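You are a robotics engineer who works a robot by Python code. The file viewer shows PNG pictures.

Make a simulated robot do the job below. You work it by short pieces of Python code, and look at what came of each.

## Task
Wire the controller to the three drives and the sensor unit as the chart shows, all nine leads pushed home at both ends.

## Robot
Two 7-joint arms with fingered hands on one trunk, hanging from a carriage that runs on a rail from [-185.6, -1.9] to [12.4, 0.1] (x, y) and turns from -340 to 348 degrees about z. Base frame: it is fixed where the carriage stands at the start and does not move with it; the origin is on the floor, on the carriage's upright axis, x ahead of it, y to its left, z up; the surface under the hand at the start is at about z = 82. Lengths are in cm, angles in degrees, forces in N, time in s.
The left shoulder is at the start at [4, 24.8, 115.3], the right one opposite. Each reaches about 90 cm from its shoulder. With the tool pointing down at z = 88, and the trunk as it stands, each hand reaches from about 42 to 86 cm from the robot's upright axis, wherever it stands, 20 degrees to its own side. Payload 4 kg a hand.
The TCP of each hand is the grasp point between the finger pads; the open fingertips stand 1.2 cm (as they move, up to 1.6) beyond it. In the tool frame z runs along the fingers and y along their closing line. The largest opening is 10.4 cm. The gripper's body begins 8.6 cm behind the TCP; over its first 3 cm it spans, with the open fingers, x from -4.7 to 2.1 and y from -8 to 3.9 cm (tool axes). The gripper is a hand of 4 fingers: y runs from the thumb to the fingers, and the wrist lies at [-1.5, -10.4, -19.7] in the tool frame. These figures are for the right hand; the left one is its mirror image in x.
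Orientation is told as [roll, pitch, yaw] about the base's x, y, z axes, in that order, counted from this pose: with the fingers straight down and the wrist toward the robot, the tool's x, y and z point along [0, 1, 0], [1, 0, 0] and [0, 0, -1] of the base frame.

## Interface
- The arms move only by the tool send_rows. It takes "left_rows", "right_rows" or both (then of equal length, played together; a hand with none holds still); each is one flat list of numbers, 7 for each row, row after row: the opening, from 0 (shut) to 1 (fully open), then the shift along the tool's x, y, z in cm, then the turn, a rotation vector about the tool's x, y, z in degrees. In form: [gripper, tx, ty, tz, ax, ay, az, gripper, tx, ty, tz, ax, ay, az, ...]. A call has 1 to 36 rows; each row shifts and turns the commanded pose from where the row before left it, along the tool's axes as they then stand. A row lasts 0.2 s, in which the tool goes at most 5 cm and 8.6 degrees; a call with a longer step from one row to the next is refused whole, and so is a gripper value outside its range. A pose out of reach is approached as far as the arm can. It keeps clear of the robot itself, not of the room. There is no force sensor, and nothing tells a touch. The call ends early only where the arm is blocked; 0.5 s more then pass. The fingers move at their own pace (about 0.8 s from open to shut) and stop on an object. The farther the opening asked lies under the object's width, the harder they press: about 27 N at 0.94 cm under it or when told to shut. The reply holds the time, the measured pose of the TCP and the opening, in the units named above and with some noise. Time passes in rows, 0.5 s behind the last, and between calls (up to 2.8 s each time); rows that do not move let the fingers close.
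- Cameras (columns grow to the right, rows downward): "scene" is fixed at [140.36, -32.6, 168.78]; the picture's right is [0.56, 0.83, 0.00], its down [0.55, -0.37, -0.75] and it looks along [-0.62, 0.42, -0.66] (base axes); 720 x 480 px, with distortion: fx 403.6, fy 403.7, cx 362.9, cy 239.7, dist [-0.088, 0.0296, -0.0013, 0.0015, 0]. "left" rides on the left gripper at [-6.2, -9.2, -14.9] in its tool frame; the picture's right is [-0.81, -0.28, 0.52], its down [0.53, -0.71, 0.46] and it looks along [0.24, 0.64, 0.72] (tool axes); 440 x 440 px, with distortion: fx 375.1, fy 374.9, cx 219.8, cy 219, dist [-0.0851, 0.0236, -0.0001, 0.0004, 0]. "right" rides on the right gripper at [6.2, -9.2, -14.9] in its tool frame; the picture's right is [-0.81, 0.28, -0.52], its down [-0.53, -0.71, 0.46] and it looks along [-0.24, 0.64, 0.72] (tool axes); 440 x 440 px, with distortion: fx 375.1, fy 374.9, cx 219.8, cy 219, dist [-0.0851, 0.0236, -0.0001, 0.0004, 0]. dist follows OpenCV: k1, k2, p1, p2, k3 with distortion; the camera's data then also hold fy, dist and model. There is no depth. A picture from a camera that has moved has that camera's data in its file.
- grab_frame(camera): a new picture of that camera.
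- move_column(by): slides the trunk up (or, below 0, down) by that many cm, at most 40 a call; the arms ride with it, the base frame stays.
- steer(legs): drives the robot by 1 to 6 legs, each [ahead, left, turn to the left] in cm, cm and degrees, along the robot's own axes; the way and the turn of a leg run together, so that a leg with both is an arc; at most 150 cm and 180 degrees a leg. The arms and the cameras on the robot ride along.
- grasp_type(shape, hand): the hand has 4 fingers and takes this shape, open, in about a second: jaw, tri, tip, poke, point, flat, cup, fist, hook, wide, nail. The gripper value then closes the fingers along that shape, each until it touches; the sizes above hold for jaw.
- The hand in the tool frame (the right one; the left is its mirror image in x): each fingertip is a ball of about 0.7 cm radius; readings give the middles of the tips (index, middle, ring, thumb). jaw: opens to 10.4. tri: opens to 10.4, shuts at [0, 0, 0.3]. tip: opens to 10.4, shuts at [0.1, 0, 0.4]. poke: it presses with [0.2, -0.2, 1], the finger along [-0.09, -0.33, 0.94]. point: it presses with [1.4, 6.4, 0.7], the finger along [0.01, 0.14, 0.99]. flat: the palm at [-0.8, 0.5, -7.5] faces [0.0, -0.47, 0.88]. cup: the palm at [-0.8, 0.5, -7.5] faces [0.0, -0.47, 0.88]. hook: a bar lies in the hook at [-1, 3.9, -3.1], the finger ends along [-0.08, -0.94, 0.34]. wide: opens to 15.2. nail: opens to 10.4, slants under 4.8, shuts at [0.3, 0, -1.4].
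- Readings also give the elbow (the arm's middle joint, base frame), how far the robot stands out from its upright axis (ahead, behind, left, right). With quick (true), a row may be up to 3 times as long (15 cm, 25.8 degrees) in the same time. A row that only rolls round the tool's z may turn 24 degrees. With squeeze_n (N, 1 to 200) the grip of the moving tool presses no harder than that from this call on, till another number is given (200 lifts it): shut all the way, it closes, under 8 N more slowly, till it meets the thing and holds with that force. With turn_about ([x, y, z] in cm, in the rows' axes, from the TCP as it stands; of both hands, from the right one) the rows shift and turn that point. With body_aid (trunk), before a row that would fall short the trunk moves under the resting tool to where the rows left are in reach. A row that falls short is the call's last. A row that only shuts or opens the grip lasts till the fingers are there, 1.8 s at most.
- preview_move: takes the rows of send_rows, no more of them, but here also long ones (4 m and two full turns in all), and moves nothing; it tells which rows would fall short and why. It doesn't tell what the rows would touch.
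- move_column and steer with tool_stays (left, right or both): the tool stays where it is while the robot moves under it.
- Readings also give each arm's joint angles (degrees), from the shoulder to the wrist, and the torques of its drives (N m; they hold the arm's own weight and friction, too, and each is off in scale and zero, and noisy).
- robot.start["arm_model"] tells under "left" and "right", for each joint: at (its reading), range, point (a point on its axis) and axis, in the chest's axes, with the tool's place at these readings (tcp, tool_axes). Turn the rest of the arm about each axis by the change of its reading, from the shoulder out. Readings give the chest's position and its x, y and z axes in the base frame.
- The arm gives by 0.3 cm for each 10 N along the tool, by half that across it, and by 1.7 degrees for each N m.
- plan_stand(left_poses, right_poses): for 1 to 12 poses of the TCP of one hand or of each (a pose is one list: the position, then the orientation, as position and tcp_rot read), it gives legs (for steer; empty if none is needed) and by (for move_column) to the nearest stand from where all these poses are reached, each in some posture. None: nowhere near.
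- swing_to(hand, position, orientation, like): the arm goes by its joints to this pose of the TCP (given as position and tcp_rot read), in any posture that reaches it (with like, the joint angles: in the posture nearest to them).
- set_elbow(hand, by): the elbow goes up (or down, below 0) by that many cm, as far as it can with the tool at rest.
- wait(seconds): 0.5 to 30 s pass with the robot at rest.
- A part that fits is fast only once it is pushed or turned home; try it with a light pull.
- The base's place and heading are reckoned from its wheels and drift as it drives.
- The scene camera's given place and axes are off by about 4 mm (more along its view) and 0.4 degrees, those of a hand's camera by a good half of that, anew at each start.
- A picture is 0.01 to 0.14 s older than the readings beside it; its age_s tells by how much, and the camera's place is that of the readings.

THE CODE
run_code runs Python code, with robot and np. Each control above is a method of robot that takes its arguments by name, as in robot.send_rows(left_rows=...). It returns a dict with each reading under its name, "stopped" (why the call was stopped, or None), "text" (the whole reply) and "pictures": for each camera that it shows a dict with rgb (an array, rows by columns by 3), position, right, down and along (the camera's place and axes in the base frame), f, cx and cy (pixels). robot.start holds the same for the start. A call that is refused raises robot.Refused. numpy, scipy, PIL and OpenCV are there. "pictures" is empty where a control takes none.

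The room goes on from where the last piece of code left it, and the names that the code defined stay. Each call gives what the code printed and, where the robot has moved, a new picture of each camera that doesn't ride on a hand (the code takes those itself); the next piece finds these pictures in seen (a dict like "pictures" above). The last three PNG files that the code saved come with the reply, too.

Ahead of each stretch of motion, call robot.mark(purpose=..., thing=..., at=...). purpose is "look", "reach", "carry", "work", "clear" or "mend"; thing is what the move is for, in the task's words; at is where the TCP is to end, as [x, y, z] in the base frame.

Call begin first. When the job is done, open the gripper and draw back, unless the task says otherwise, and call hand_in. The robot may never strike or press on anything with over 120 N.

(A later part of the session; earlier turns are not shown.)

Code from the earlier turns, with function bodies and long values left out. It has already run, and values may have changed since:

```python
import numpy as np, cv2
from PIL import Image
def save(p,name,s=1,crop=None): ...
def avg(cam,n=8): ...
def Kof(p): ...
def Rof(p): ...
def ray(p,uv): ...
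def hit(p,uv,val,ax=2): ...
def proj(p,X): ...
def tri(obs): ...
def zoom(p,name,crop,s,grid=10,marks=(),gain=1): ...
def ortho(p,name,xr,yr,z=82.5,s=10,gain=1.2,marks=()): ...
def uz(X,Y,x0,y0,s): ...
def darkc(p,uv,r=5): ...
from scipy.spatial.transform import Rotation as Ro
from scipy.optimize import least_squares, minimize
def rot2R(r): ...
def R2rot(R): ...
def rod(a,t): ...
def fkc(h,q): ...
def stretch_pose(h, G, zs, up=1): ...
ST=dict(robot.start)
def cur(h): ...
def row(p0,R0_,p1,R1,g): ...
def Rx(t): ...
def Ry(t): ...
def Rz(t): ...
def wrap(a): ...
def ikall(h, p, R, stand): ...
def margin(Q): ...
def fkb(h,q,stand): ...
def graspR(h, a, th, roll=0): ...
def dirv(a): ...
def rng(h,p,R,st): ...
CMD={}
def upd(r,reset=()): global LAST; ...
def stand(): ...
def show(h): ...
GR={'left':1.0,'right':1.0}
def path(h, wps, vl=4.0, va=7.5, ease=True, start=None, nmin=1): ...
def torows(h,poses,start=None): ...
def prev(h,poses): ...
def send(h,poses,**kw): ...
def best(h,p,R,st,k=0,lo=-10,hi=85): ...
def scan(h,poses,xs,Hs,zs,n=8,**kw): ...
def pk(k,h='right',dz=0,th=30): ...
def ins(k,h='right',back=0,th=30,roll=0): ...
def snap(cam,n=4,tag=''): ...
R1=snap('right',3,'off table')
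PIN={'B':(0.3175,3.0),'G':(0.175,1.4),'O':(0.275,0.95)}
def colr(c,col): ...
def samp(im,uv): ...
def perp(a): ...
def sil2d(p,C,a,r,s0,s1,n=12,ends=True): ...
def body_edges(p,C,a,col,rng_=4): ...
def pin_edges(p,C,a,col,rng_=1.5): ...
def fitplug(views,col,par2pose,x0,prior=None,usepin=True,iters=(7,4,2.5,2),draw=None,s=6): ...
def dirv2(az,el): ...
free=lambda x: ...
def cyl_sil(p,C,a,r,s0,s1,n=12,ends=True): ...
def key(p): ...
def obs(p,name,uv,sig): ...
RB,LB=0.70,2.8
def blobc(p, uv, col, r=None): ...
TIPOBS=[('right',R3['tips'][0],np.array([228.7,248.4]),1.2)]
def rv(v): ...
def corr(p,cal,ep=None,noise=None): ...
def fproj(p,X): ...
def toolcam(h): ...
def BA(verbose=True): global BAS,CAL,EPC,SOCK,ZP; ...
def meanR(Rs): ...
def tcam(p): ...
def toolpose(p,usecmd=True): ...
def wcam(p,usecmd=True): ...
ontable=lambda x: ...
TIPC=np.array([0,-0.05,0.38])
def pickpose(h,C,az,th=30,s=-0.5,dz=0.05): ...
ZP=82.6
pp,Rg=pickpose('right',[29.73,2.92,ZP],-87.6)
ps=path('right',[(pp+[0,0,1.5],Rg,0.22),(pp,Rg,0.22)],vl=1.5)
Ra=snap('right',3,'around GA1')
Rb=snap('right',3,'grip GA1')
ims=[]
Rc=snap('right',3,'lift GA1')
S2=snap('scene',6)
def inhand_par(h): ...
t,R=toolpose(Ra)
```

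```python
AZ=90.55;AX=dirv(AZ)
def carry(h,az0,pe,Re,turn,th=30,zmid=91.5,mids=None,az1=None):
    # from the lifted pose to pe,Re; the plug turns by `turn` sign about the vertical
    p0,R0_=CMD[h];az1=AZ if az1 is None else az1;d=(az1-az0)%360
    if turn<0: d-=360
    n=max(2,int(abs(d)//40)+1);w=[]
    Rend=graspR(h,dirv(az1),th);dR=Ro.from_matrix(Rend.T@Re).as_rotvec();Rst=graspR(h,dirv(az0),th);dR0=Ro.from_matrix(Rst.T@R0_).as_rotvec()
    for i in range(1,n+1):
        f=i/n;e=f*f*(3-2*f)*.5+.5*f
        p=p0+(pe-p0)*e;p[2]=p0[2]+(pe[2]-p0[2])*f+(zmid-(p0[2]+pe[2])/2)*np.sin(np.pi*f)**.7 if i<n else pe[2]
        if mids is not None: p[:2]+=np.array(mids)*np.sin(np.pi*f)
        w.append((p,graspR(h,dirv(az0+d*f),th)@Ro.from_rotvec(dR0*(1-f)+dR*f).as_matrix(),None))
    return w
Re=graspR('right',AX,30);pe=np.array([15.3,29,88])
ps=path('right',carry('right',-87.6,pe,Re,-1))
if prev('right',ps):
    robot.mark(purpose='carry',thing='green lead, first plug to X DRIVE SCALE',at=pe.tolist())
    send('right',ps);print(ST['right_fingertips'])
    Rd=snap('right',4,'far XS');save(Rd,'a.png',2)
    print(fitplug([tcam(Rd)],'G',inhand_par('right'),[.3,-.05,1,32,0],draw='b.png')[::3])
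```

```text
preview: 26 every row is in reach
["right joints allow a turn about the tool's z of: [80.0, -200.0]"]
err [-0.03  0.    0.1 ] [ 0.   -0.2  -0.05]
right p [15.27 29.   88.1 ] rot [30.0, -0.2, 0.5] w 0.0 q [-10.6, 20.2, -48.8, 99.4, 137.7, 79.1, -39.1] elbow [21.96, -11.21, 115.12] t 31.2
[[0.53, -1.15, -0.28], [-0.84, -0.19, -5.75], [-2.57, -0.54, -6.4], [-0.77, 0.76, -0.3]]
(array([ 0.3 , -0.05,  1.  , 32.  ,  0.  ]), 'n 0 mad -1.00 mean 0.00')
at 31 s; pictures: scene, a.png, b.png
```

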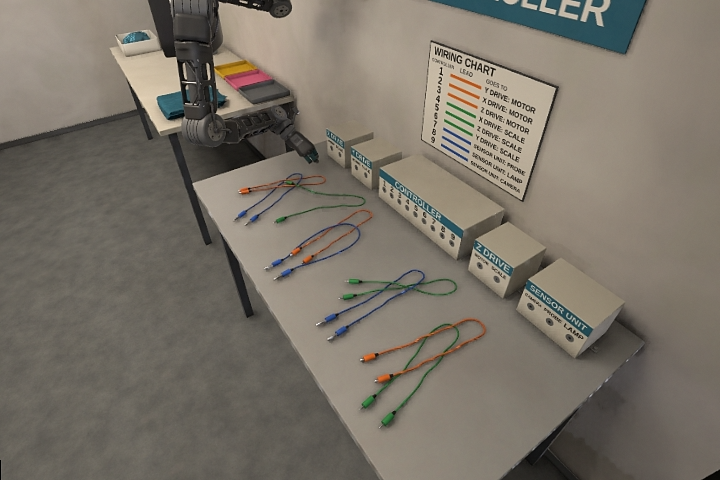

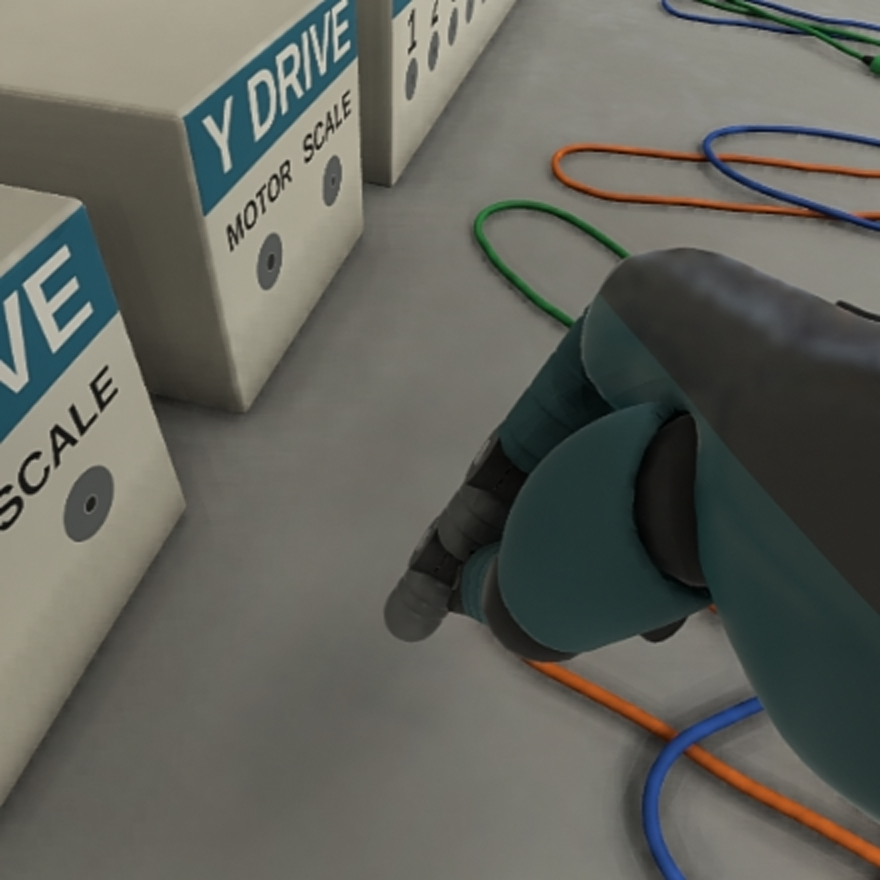

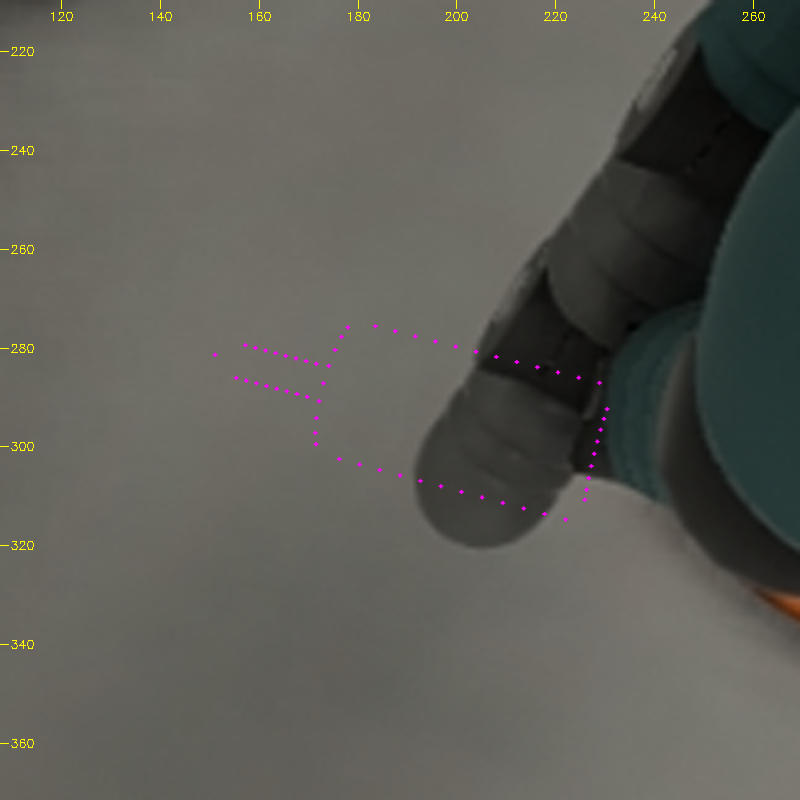

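```python
S2=snap('scene',8);zoom(S2,'a.png',(230,130,380,240),8);ortho(S2,'b.png',(0,60),(-15,45),s=15)
zoom(Rd,'c.png',(10,100,190,290),5)
```

```text
at 31 s; pictures: a.png, b.png, c.png
```

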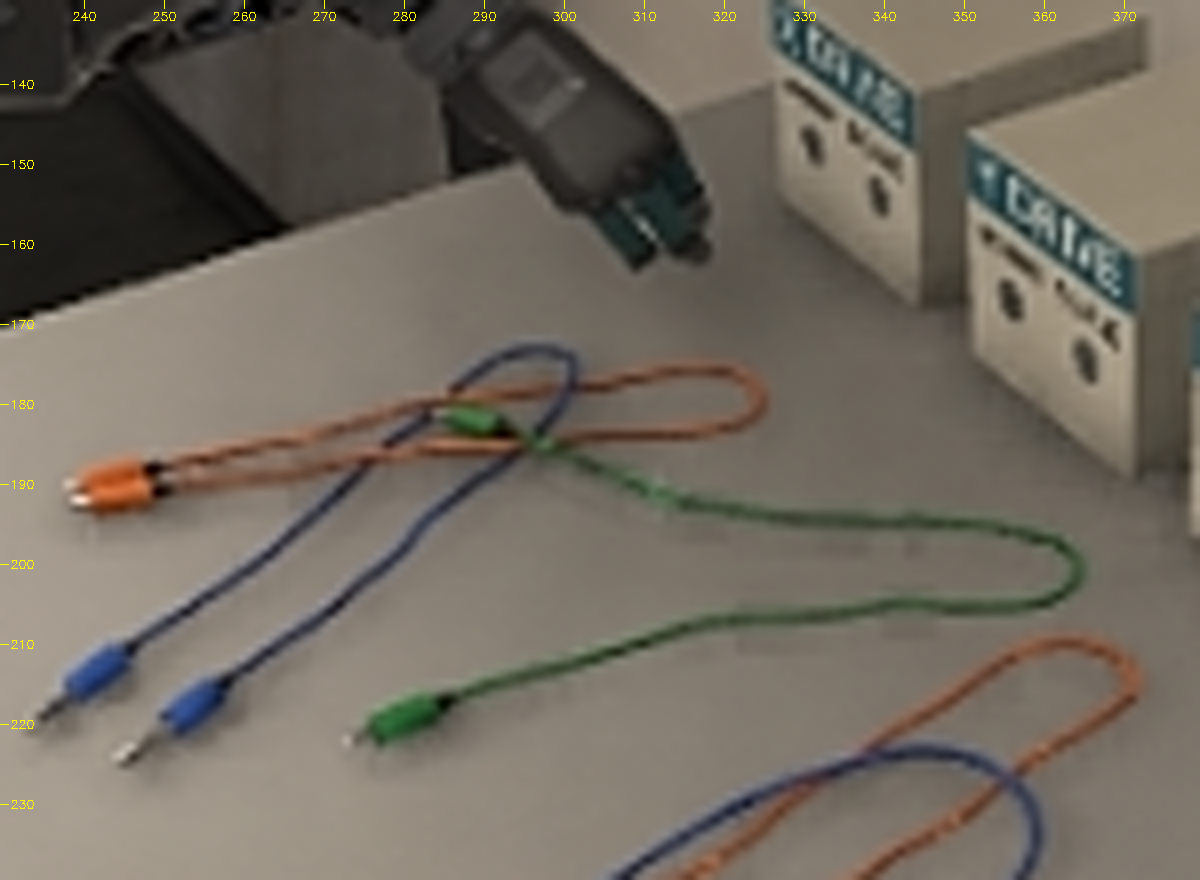

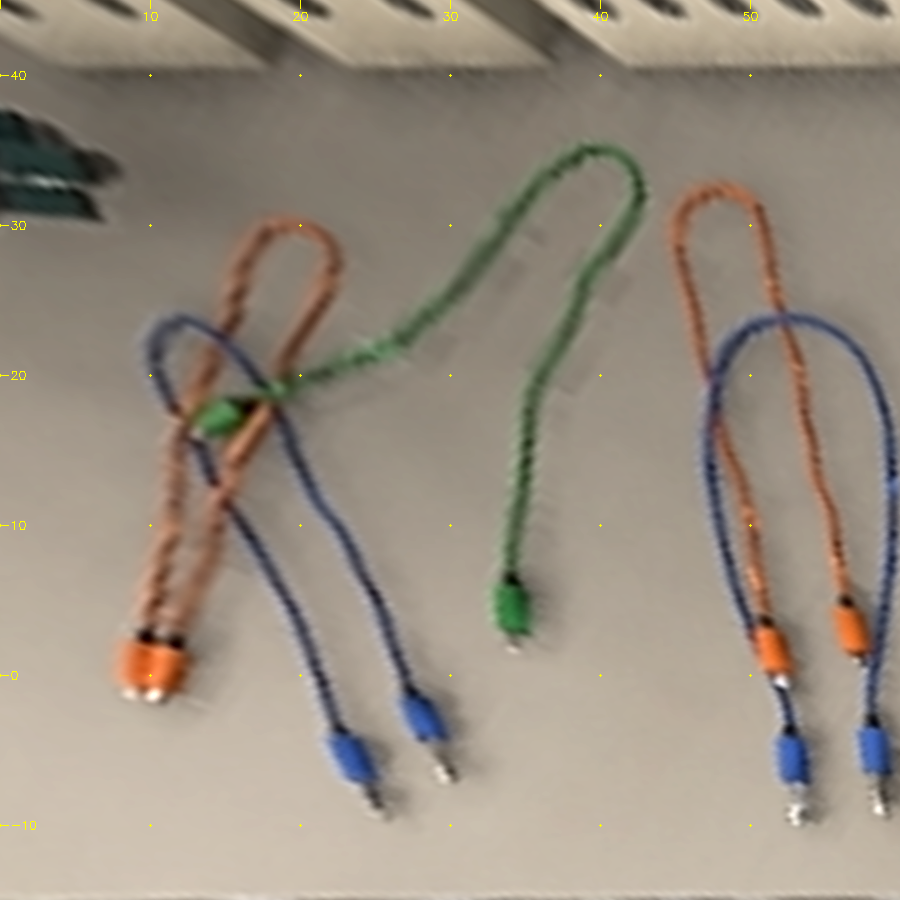

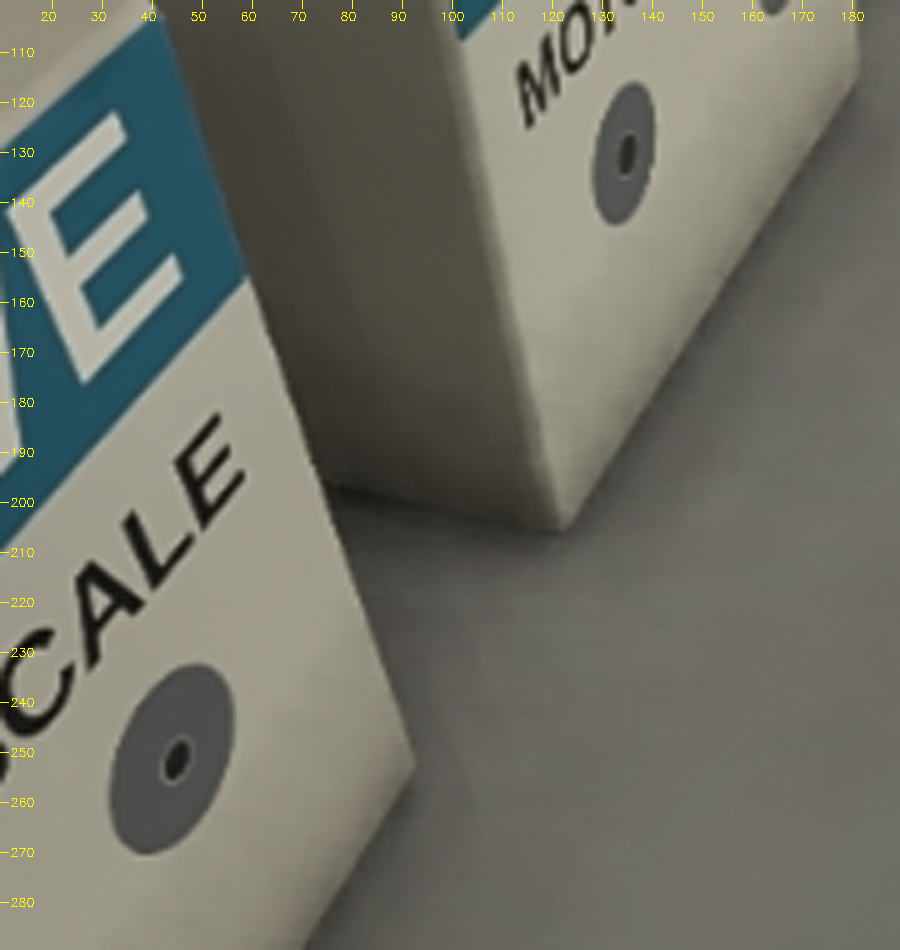

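```python
EX=dirv(AZ-90);EZ=np.array([0,0,1.]);RS=1.05
def circ2d(p,C,r,n=48):
    t=np.arange(n)*2*np.pi/n;X=C+r*(np.cos(t)[:,None]*EX+np.sin(t)[:,None]*EZ);uv=fproj(p,X)
    tg=np.roll(uv,-1,0)-np.roll(uv,1,0);tg/=np.linalg.norm(tg,axis=1)[:,None];nr=np.c_[tg[:,1],-tg[:,0]];nr*=np.sign(((uv-uv.mean(0))*nr).sum(1))[:,None];return uv,nr
def disc_edges(p,C,r,rg):
    g=p['rgb'].astype(float);uv,nr=circ2d(p,C,r);E=np.full(uv.shape,np.nan);ts=np.arange(-rg,rg+.01,.1);H,W=g.shape[:2]
    for i in range(len(uv)):
        q=uv[i]+ts[:,None]*nr[i]
        if q.min()<2 or q[:,0].max()>W-3 or q[:,1].max()>H-3: continue
        ci=samp(g,q-1.0*nr[i]);co=samp(g,q+1.0*nr[i]);d=(co-ci).mean(1);j=d.argmax()
        sat=lambda c:(c.max()-c.min())/(c.mean()+1)
        if d[j]>12 and 1<j<len(ts)-2 and sat(ci[j])<.22 and sat(co[j])<.3:
            w=np.clip(d-.6*d[j],0,None)*(np.abs(ts-ts[j])<1.5);E[i]=uv[i]+nr[i]*(w@ts)/w.sum()
    return E,nr
def fitsock(p,C0,rgs=(7,4,2.5,2),free_r=True):
    # centre (moved within the face plane) and radius of the grey disc
    x=np.array([0,0,RS]);pos=lambda x:C0+x[0]*EX+x[1]*EZ
    for rg in rgs:
        E,nr=disc_edges(p,pos(x),x[2],rg);ok=np.isfinite(E[:,0])
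        if ok.sum()<14: return None
        f=lambda x:np.r_[((E-circ2d(p,pos(x),x[2])[0])*nr).sum(1)[ok],(x[2]-RS)/(.05 if free_r and rg<3 else .002)]
        r=least_squares(f,x,loss='cauchy',f_scale=max(.3,rg/4 if rg>2.6 else 0));x=r.x
    return pos(x),x[2],int(ok.sum()),float(np.median(np.abs(r.fun[:-1])))
wd=wcam(Rd)
for k in ['XS','YM','YS','C1','C2','C3']:
    f=fitsock(wd,SOCK[k]);print(k,SOCK[k],f,fproj(wd,f[0]) if f else '')
    if f: obs(Rd,k,fproj(wd,f[0])[0],.2 if k[0]!='C' else .35)
w1=corr(R1,CAL['right']);f=fitsock(w1,SOCK['XM']);print(f);obs(R1,'XM',fproj(w1,f[0])[0],.3)
for k,g in (('BA1',[24.7,-6.6,82.6,-64]),('BA2',[29.3,-4,82.6,-65]),('GA2',[35.1,3.1,82.6,-88])):
    w=wcam(Ra);x,C,a,info=fitplug([w],k[0],free,g);print(k,x,info);obs(Ra,k,fproj(w,C)[0],.25)
BA()
```

```text
XS [15.21 39.47 86.73] (array([15.54, 39.47, 86.38]), np.float64(1.131777380722796), 48, 0.0560931239200725) [[ 44.44 251.37]]
YM [27.22 39.58 86.73] (array([27.89, 39.59, 86.47]), np.float64(1.120296173846947), 48, 0.05306515586002191) [[134.59 130.42]]
YS [33.63 39.64 86.73] (array([34.41, 39.65, 86.51]), np.float64(1.1160330323522323), 48, 0.06325126195274297) [[165.65  90.04]]
C1 [45.26 39.75 86.73] (array([46.12, 39.76, 86.6 ]), np.float64(1.1029535901341336), 48, 0.061567781710097635) [[205.27  39.2 ]]
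C2 [49.59 39.79 86.73] (array([50.44, 39.8 , 86.64]), np.float64(1.0978016214524011), 48, 0.06289201525402821) [[216.36  25.14]]
C3 [53.91 39.83 86.73] (array([54.77, 39.84, 86.66]), np.float64(1.110239926986926), 45, 0.09717752196208614) [[226.05  12.95]]
(array([ 8.73, 39.41, 86.7 ]), np.float64(1.0992848950322616), 47, 0.030742721612530763)
BA1 [ 24.64  -6.81  82.56 -63.91] n 58 mad 0.18 mean -0.05
BA2 [ 29.3   -4.16  82.59 -65.26] n 53 mad 0.12 mean -0.05
GA2 [ 35.07   3.05  82.45 -87.46] n 55 mad 0.23 mean -0.10
cost 15.7 n 154
scene [-0.14, 0.17, -0.2, 0.28, 0.19, 0.19] +- [0.3, 0.27, 0.4, 0.12, 0.13, 0.16]
right [-0.02, 0.05, 0.04, 0.01, 0.16, 0.04] +- [0.08, 0.08, 0.16, 0.12, 0.13, 0.15]
left [0.19, -0.22, -0.09, 0.08, -0.11, 0.01] +- [0.17, 0.19, 0.18, 0.12, 0.13, 0.13]
('ep', 1) [-0.0, 0.06, -0.13] +- [0.16, 0.15, 0.15]
zp [82.64] +- [0.19]
line [39.684, 0.01, 86.868] +- [0.17, 0.0, 0.18]
cs [45.33, 4.31] +- [0.19, 0.02]
xXM [8.77] +- [0.2]
xXS [15.22] +- [0.19]
xYM [27.32] +- [0.18]
xYS [33.73] +- [0.18]
xZM [91.46] +- [0.25]
xZS [97.9] +- [0.26]
xCAM [109.72] +- [0.28]
xPRO [115.77] +- [0.3]
xLAM [121.78] +- [0.31]
[('scene', None, 'OC2', array([-1. ,  0.2]))]
at 31 s; pictures: none, as the robot has not moved
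```

```python
robot.mark(purpose='mend',thing='green lead, second plug',at=[35.1,3.6,82])
r=upd(robot.grasp_type(shape='nail',hand='right'));GR['right']=1.0;print(ST['right_fingertips'],ST['right_gripper_width'])
Rg=graspR('right',dirv(-88),20);pe=np.array([35.1,3.8,85.5])
w=carry('right',AZ,pe,Rg,+1,th=25,az1=-88,zmid=92)
w=[(p,R,max(0.25,1-0.3*(i+1))) for i,(p,R,g) in enumerate(w)]
ps=path('right',w)
if prev('right',ps):
    send('right',ps);print(ST['right_fingertips'])
    Re_=snap('right',4,'nail over GA2');save(Re_,'a.png',2);zoom(Re_,'b.png',(140,230,300,390),6,marks=fproj(tcam(Re_),Re_['tips'][[0,3]]))
    S2=snap('scene',8);zoom(S2,'c.png',(255,170,325,235),12)
```

```text
[[0.0, 5.1, 0.55], [-0.91, -0.43, -4.67], [-2.49, -0.76, -5.46], [-0.12, -5.22, 0.3]] 9.56
preview: 26 every row is in reach
["right joints allow a turn about the tool's z of: [60.0, -100.0]"]
err [ 0.02  0.01 -0.02] [ 0.2   0.11 -0.  ]
right p [35.12  3.81 85.48] rot [19.8, -0.1, -178.0] w 2.59 q [6.0, 64.3, -54.7, 81.8, 100.0, -70.2, -108.4] elbow [42.16, -10.73, 129.95] t 37.9
[[0.2, 1.96, -1.3], [-0.91, -0.43, -4.67], [-2.49, -0.76, -5.46], [0.22, -2.09, -1.46]]
at 38 s; pictures: scene, a.png, b.png, c.png
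```

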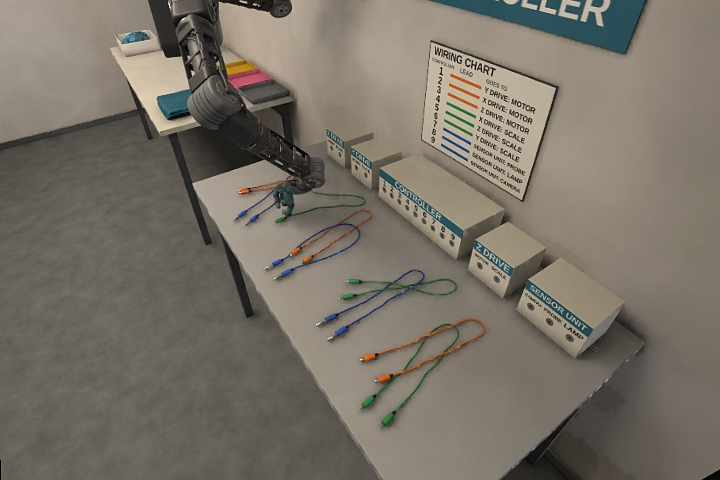

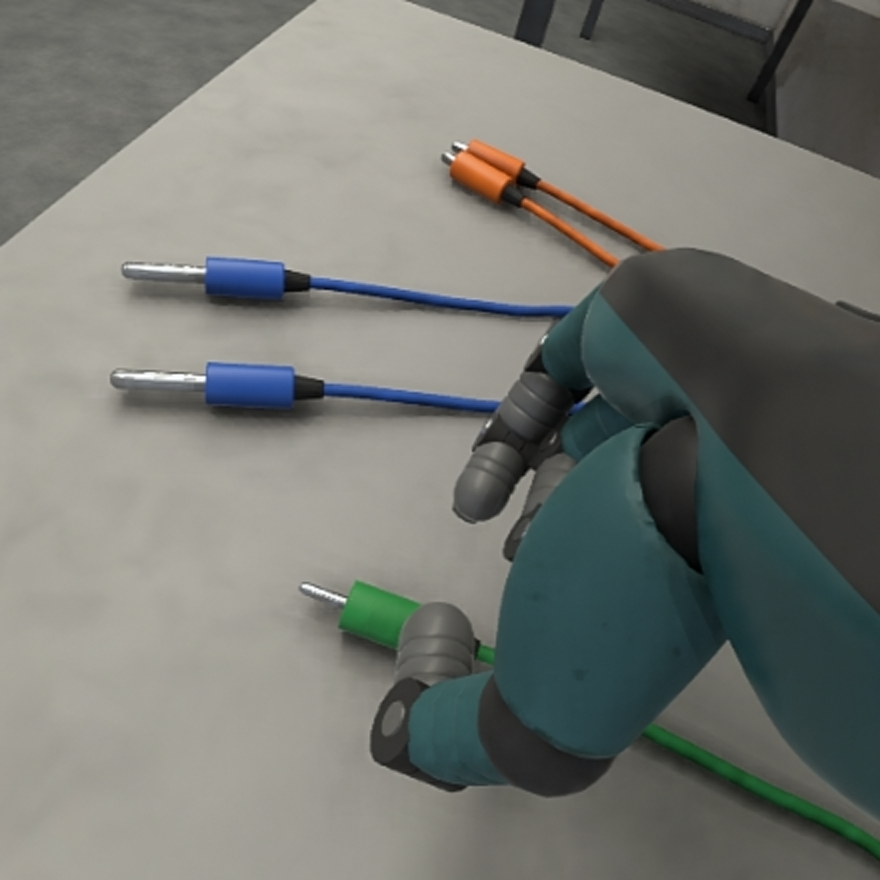

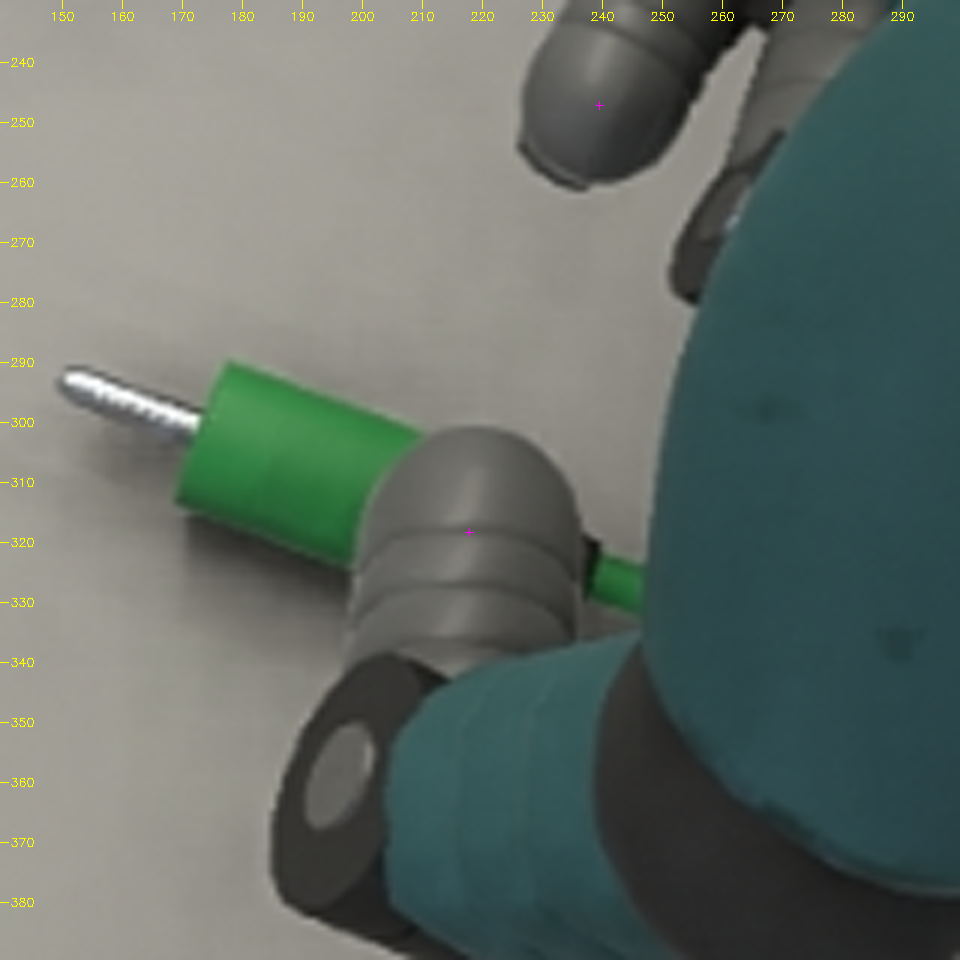

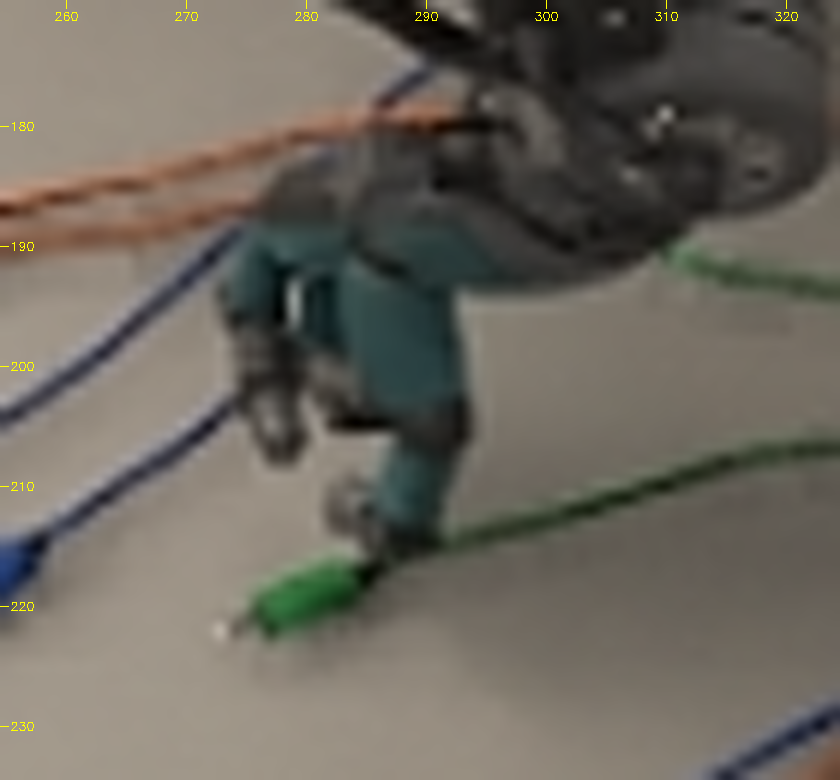

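```python
w=wcam(Re_)
for k,g in (('BA1',[24.7,-6.6,82.6,-64]),('BA2',[29.3,-4,82.6,-65])):
    x,C,a,info=fitplug([w],k[0],free,g);print(k,x,info);obs(Re_,k,fproj(w,C)[0],.25)
x,C,a,info=fitplug([w],'G',ontable,[35.1,3.1,-88]);print(x,info)
TIPOBS+=[('right',Re_['tips'][0],np.array([240.7,246.5]),1.2),('right',Re_['tips'][3],np.array([218.2,318.8]),1.2)]
TIPC=np.array([0.21,-0.065,-1.4])
pp,Rg=pickpose('right',C,x[2],th=20,s=-0.4,dz=0.0);print(pp)
robot.mark(purpose='reach',thing='green lead, second plug',at=pp.tolist())
send('right',path('right',[(pp+[0,0,1.5],Rg,0.25),(pp,Rg,0.25)],vl=1.5));print(ST['right_fingertips'],ST['right_joint torques'])
Ra=snap('right',3,'around GA2')
send('right',[(pp,Rg,0.0)],squeeze_n=7);print(ST['right_fingertips'],ST['right_joint torques'])
Rb=snap('right',3,'grip GA2')
robot.mark(purpose='carry',thing='green lead, second plug',at=[58.3,30,86])
send('right',path('right',[(pp+[0,0,3],Rg,0)],vl=1.0));print(ST['right_fingertips'],ST['right_joint torques'])
Rc=snap('right',3,'lift GA2')
ims=[]
for p in (Ra,Rb,Rc):
    ims.append(zoom(p,None,(150,220,280,350),4,marks=fproj(tcam(p),p['tips'][[0,3]])))
    print(fitplug([tcam(p)],'G',inhand_par('right'),[.55,-.05,-1.2,20,0])[::3])
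Image.fromarray(np.hstack(ims)).save('a.png')
```

```text
BA1 [ 24.67  -6.72  82.63 -64.34] n 57 mad 0.10 mean 0.00
BA2 [ 29.21  -4.15  82.51 -64.93] n 51 mad 0.12 mean 0.02
[ 35.1   3.2 -88.1] n 37 mad 0.21 mean -0.03
[35.03  3.31 81.25]
["right joints allow a turn about the tool's z of: [60.0, -100.0]"]
err [-0.1   0.15  0.08] [0.2  0.11 0.  ]
right p [34.93  3.46 81.33] rot [19.8, -0.1, -178.1] w 2.55 q [6.7, 57.8, -55.5, 72.5, 98.2, -69.8, -112.4] elbow [40.48, -9.78, 127.2] t 39.1
[[0.17, 2.08, -1.44], [-0.91, -0.43, -4.67], [-2.49, -0.76, -5.46], [0.22, -2.09, -1.46]] [4.94, 10.54, 3.78, 0.74, -0.06, 0.15, -0.08]
["right joints allow a turn about the tool's z of: [60.0, -100.0]"]
err [-0.05  0.24  0.06] [ 0.1 -0.1 -0.2]
right p [34.98  3.55 81.31] rot [19.9, 0.1, -178.3] w 1.46 q [6.6, 57.8, -55.5, 72.5, 98.1, -69.7, -112.4] elbow [40.48, -9.78, 127.2] t 39.8
[[0.29, 1.33, -1.34], [-0.91, -0.43, -4.67], [-2.49, -0.76, -5.46], [0.3, -1.59, -1.48]] [4.57, 9.28, 3.84, 0.89, 0.37, -0.27, -0.17]
["right joints allow a turn about the tool's z of: [60.0, -100.0]"]
err [-0.07 -0.24 -0.07] [ 0.1 -0.1 -0.2]
right p [34.96  3.07 84.18] rot [19.9, 0.1, -178.3] w 0.88 q [5.0, 62.7, -54.4, 79.8, 99.2, -69.5, -109.3] elbow [41.92, -10.87, 129.29] t 41.1
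[[0.33, 1.1, -1.35], [-0.89, -0.4, -5.4], [-2.43, -0.58, -6.09], [0.35, -1.48, -1.56]] [5.02, 10.89, 4.79, 1.33, 0.62, -0.57, -0.08]
(array([ 0.59, -0.13, -0.98, 21.43,  0.71]), 'n 54 mad 0.14 mean 0.01')
(array([ 0.57,  0.01, -0.98, 22.24,  1.38]), 'n 51 mad 0.18 mean 0.04')
(array([ 0.55,  0.02, -0.87, 20.34,  1.03]), 'n 51 mad 0.13 mean -0.01')
at 41 s; pictures: scene, a.png
```

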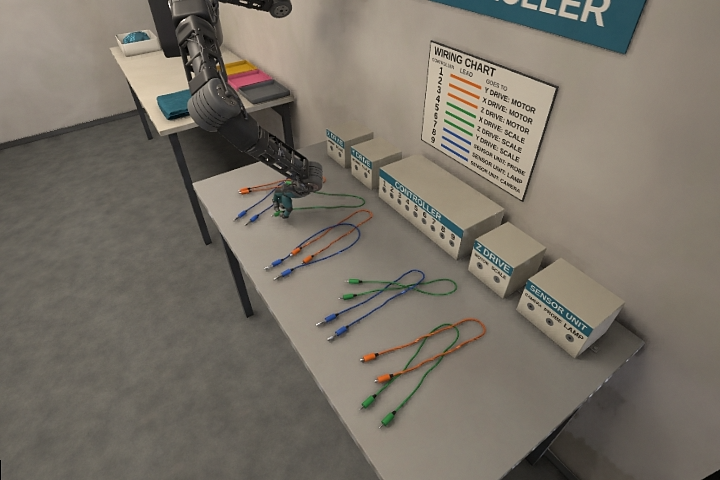

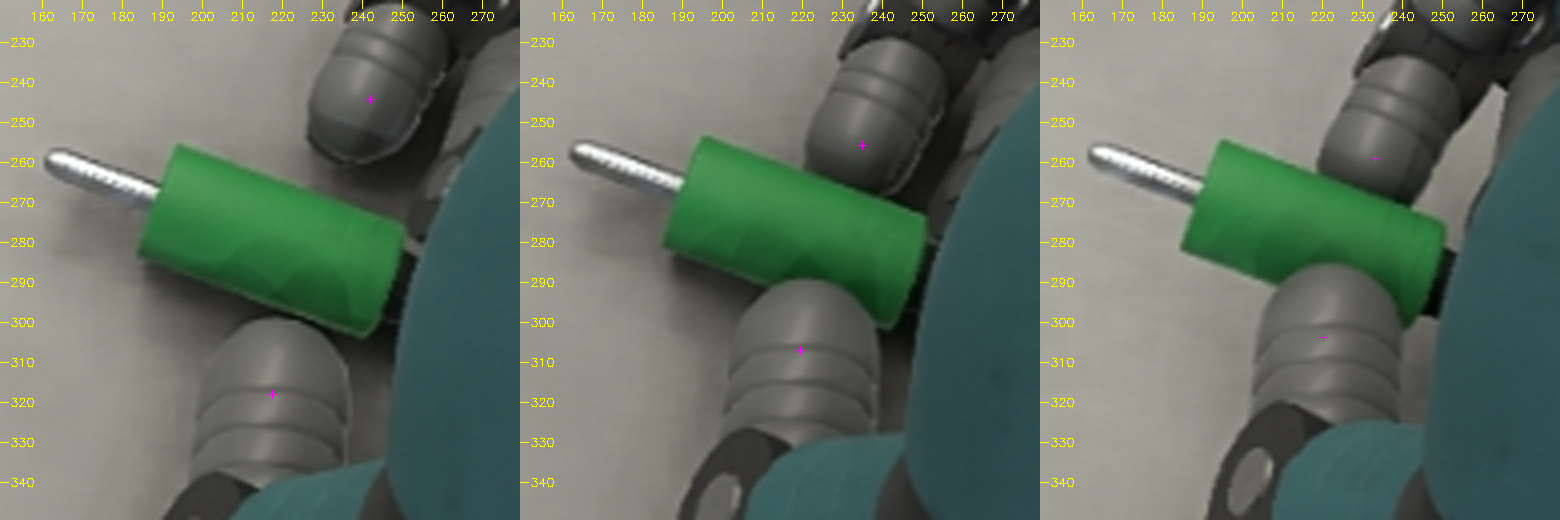

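```python
def inhand(p,col,x0,draw=None):
    x,C,a,info=fitplug([tcam(p)],col,inhand_par(p['cam']),x0,draw=draw);t=p['tips']
    print('inhand',x,info,'tip',C+a*(LB/2+PIN[col][1]),'| tips',t[[0,3]].ravel(),'sep %.2f'%(t[0,1]-t[3,1]));return x,C,a
Re=graspR('right',AX,20);pe=np.array([15.3,29.5,85.8])
ps=path('right',carry('right',-88,pe,Re,-1,th=20,zmid=91,mids=(3,0)))
if prev('right',ps):
    robot.mark(purpose='carry',thing='green lead to X DRIVE SCALE',at=pe.tolist())
    send('right',ps[:13]);Rm=snap('right',3,'mid');save(Rm,'a.png',2);xh,Ch,ah=inhand(Rm,'G',[.55,0,-.87,20,0])
    S2=snap('scene',4);zoom(S2,'b.png',(230,120,380,240),6)
```

```text
preview: 26 every row is in reach
["right joints allow a turn about the tool's z of: [0.0, 0.0]"]
err [0.03 0.08 0.14] [0.1  0.   0.08]
right p [28.2  16.49 91.  ] rot [20.0, -0.1, 91.3] w 0.81 q [-3.4, 78.4, -58.3, 109.0, 134.6, 1.0, -57.8] elbow [44.95, -14.04, 136.93] t 44.3
inhand [ 0.48  0.14 -0.59 13.46 -3.03] n 51 mad 0.10 mean -0.06 tip [ 3.2  -0.    0.06] | tips [ 0.43  0.99 -1.29  0.35 -1.48 -1.56] sep 2.47
at 44 s; pictures: scene, a.png, b.png
```

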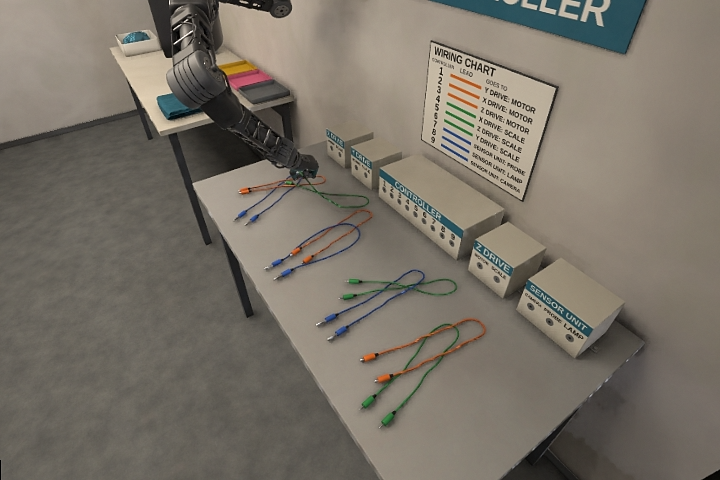

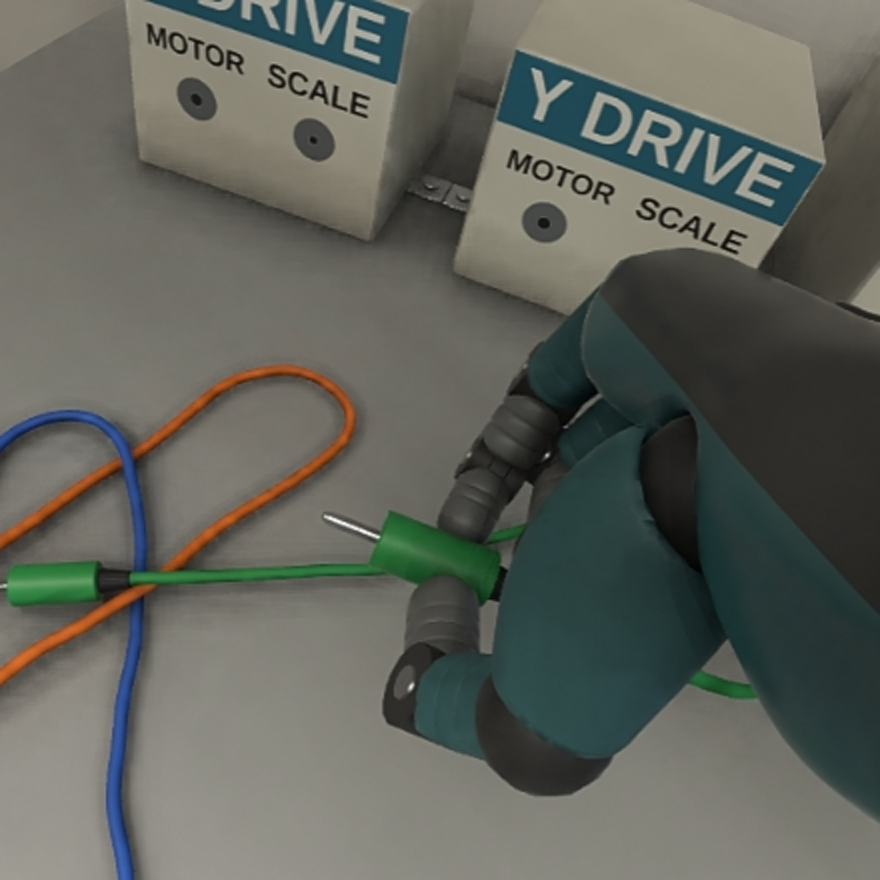

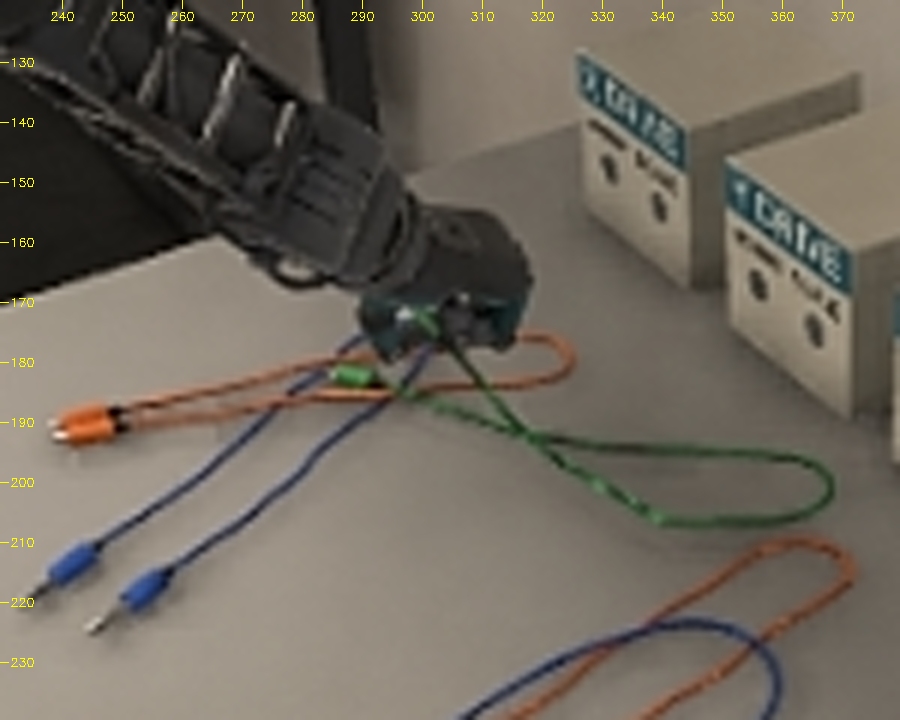

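```python
ims=[zoom(p,None,(150,220,280,350),6,marks=fproj(tcam(p),p['tips'][[0,3]])) for p in (Rc,Rm)]
Image.fromarray(np.hstack(ims)).save('a.png')
S2=snap('scene',12);zoom(S2,'b.png',(280,155,325,190),22,gain=1.8)
def symfit(p,col,x0,off=0.05,sy=.01):
    pr=lambda x:np.array([(x[1]+(p['tips'][[0,3],0].mean()-x[0])*np.tan(np.radians(x[4]))*(1 if p['cam']=='right' else -1)-p['tips'][[0,3],1].mean()-off)/sy*3])
    return fitplug([tcam(p)],col,inhand_par(p['cam']),x0,prior=pr)
for p in (Rb,Rc,Rm): print(symfit(p,'G',[.55,0,-.87,18,0],sy=.002)[::3],fitplug([tcam(p)],'G',inhand_par('right'),[.55,0,-.87,18,0])[::3])
RS=1.1;wd=wcam(Rm)
for k in ['XM','XS','YM']:
    f=fitsock(wd,SOCK[k]);print(k,SOCK[k],f);obs(Rm,k,fproj(wd,f[0])[0],.2)
```

```text
(array([ 0.59, -0.06, -1.1 , 24.79,  3.1 ]), 'n 51 mad 0.18 mean -0.01') (array([ 0.58,  0.01, -0.98, 21.97,  1.21]), 'n 51 mad 0.18 mean 0.05')
(array([ 0.58, -0.12, -1.08, 25.21,  4.13]), 'n 51 mad 0.18 mean -0.06') (array([ 0.55,  0.02, -0.86, 20.37,  1.02]), 'n 51 mad 0.13 mean 0.00')
(array([ 0.66, -0.2 , -1.07, 16.64, -0.36]), 'n 50 mad 0.21 mean -0.18') (array([ 0.48,  0.14, -0.59, 13.46, -3.03]), 'n 51 mad 0.10 mean -0.06')
XM [ 8.77 39.16 86.87] (array([ 8.74, 39.16, 86.71]), np.float64(1.1012419168461767), 48, 0.0394101552870076)
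XS [15.22 39.23 86.87] (array([15.14, 39.23, 86.71]), np.float64(1.103622252752196), 48, 0.04706021174528671)
YM [27.32 39.35 86.87] (array([27.23, 39.35, 86.72]), np.float64(1.1026102503101953), 48, 0.022533745721303643)
at 44 s; pictures: a.png, b.png
```

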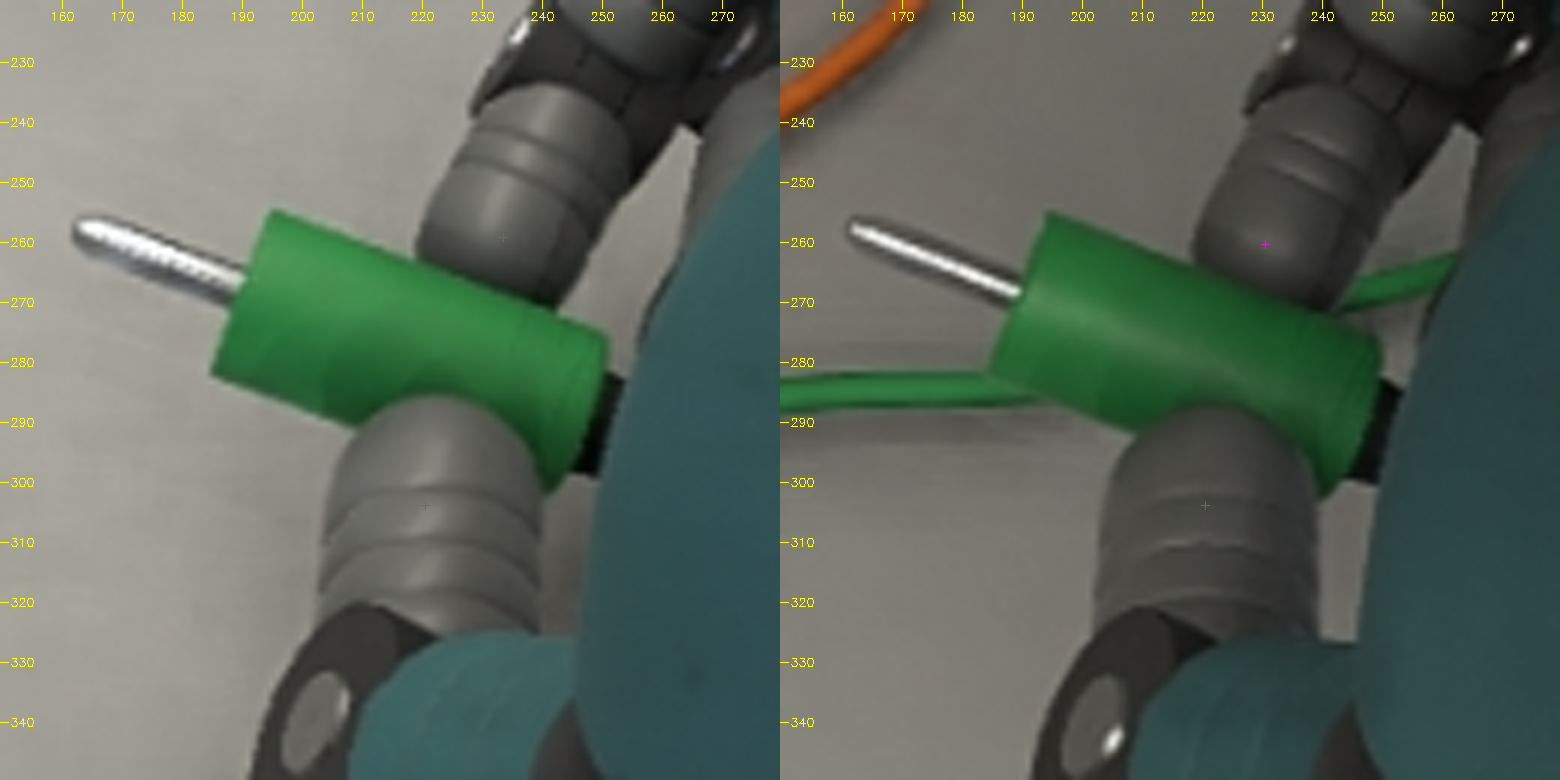

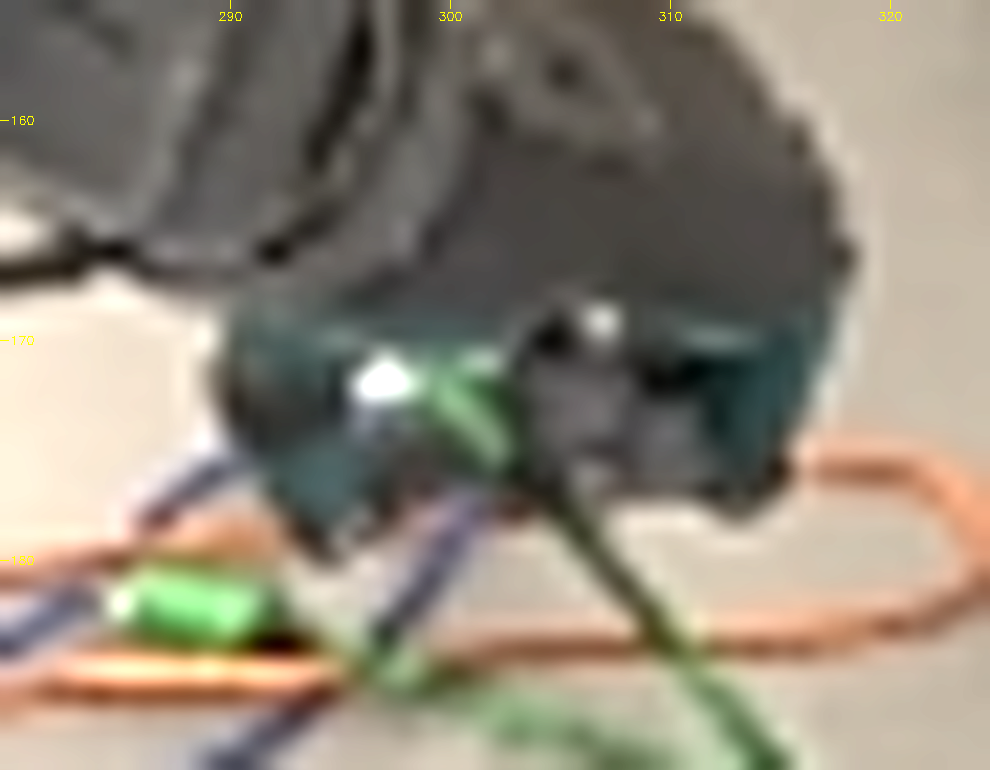

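```python
send('right',ps[13:]);Rd2=snap('right',4,'far XS 2');save(Rd2,'a.png',2)
def inhand(p,col,x0=None,draw=None,off=0.05,syaw=0.7,sy=.02):
    h=p['cam'];t=p['tips'][[0,3]];sx=1 if h=='right' else -1
    if x0 is None: x0=[t[:,0].mean()+sx*.35,t[:,1].mean(),t[:,2].mean()+.3,TH,0]
    def pr(x):
        v=np.array([(x[1]+sx*(t[:,0].mean()-x[0])*np.tan(np.radians(x[4]))-t[:,1].mean()-off)/sy,x[4]/syaw])
        return np.repeat(v/ 10,100)
    x,C,a,info=fitplug([tcam(p)],col,inhand_par(h),x0,prior=pr,draw=draw)
    print('inhand',x,info,'tip',C+a*(LB/2+PIN[col][1]),'| tips',t.ravel(),'sep %.2f'%(t[0,1]-t[1,1]));return x,C,a
TH=20
for p in (Rc,Rm,Rd2): xh,Ch,ah=inhand(p,'G',draw='b.png')
wd=wcam(Rd2)
for k in ['XS','YM','YS','C1','C2','C3']:
    f=fitsock(wd,SOCK[k]);print(k,SOCK[k],f)
    if f: obs(Rd2,k,fproj(wd,f[0])[0],.2 if k[0]!='C' else .35)
S2=snap('scene',8);zoom(S2,'c.png',(270,125,380,215),9)
```

```text
["right joints allow a turn about the tool's z of: [80.0, -360.0]"]
err [ 0.07 -0.16 -0.14] [-0.2  -0.2  -0.25]
right p [15.37 29.34 85.66] rot [19.8, -0.2, 0.3] w 0.8 q [-1.1, 20.3, -55.1, 93.9, 150.1, 86.7, -42.6] elbow [23.35, -6.46, 114.71] t 47.4
inhand [ 0.64 -0.14 -1.07 18.47  0.04] n 51 mad 0.24 mean -0.17 tip [ 3.3  -0.13 -0.18] | tips [ 0.33  1.1  -1.35  0.35 -1.48 -1.56] sep 2.58
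inhand [ 0.66 -0.19 -1.06 17.34 -0.01] n 50 mad 0.23 mean -0.21 tip [ 3.33 -0.19 -0.23] | tips [ 0.43  0.99 -1.29  0.35 -1.48 -1.56] sep 2.47
inhand [ 0.63 -0.18 -1.03 19.92  0.04] n 39 mad 0.32 mean -0.32 tip [ 3.27 -0.17 -0.08] | tips [ 0.43  0.99 -1.29  0.18 -1.45 -1.4 ] sep 2.44
XS [15.22 39.23 86.87] (array([15.36, 39.23, 86.77]), np.float64(1.110471369885857), 48, 0.06312057770819618)
YM [27.32 39.35 86.87] (array([27.54, 39.35, 86.79]), np.float64(1.1041761409165725), 48, 0.05530171544260095)
YS [33.73 39.42 86.87] (array([33.95, 39.42, 86.82]), np.float64(1.0962827296213278), 48, 0.04461347865961436)
C1 [45.33 39.53 86.87] (array([45.57, 39.54, 86.84]), np.float64(1.0976085494294017), 22, 0.11501214853295454)
C2 [49.64 39.58 86.87] None
C3 [53.95 39.62 86.87] None
at 52 s; pictures: scene, a.png, b.png, c.png
```

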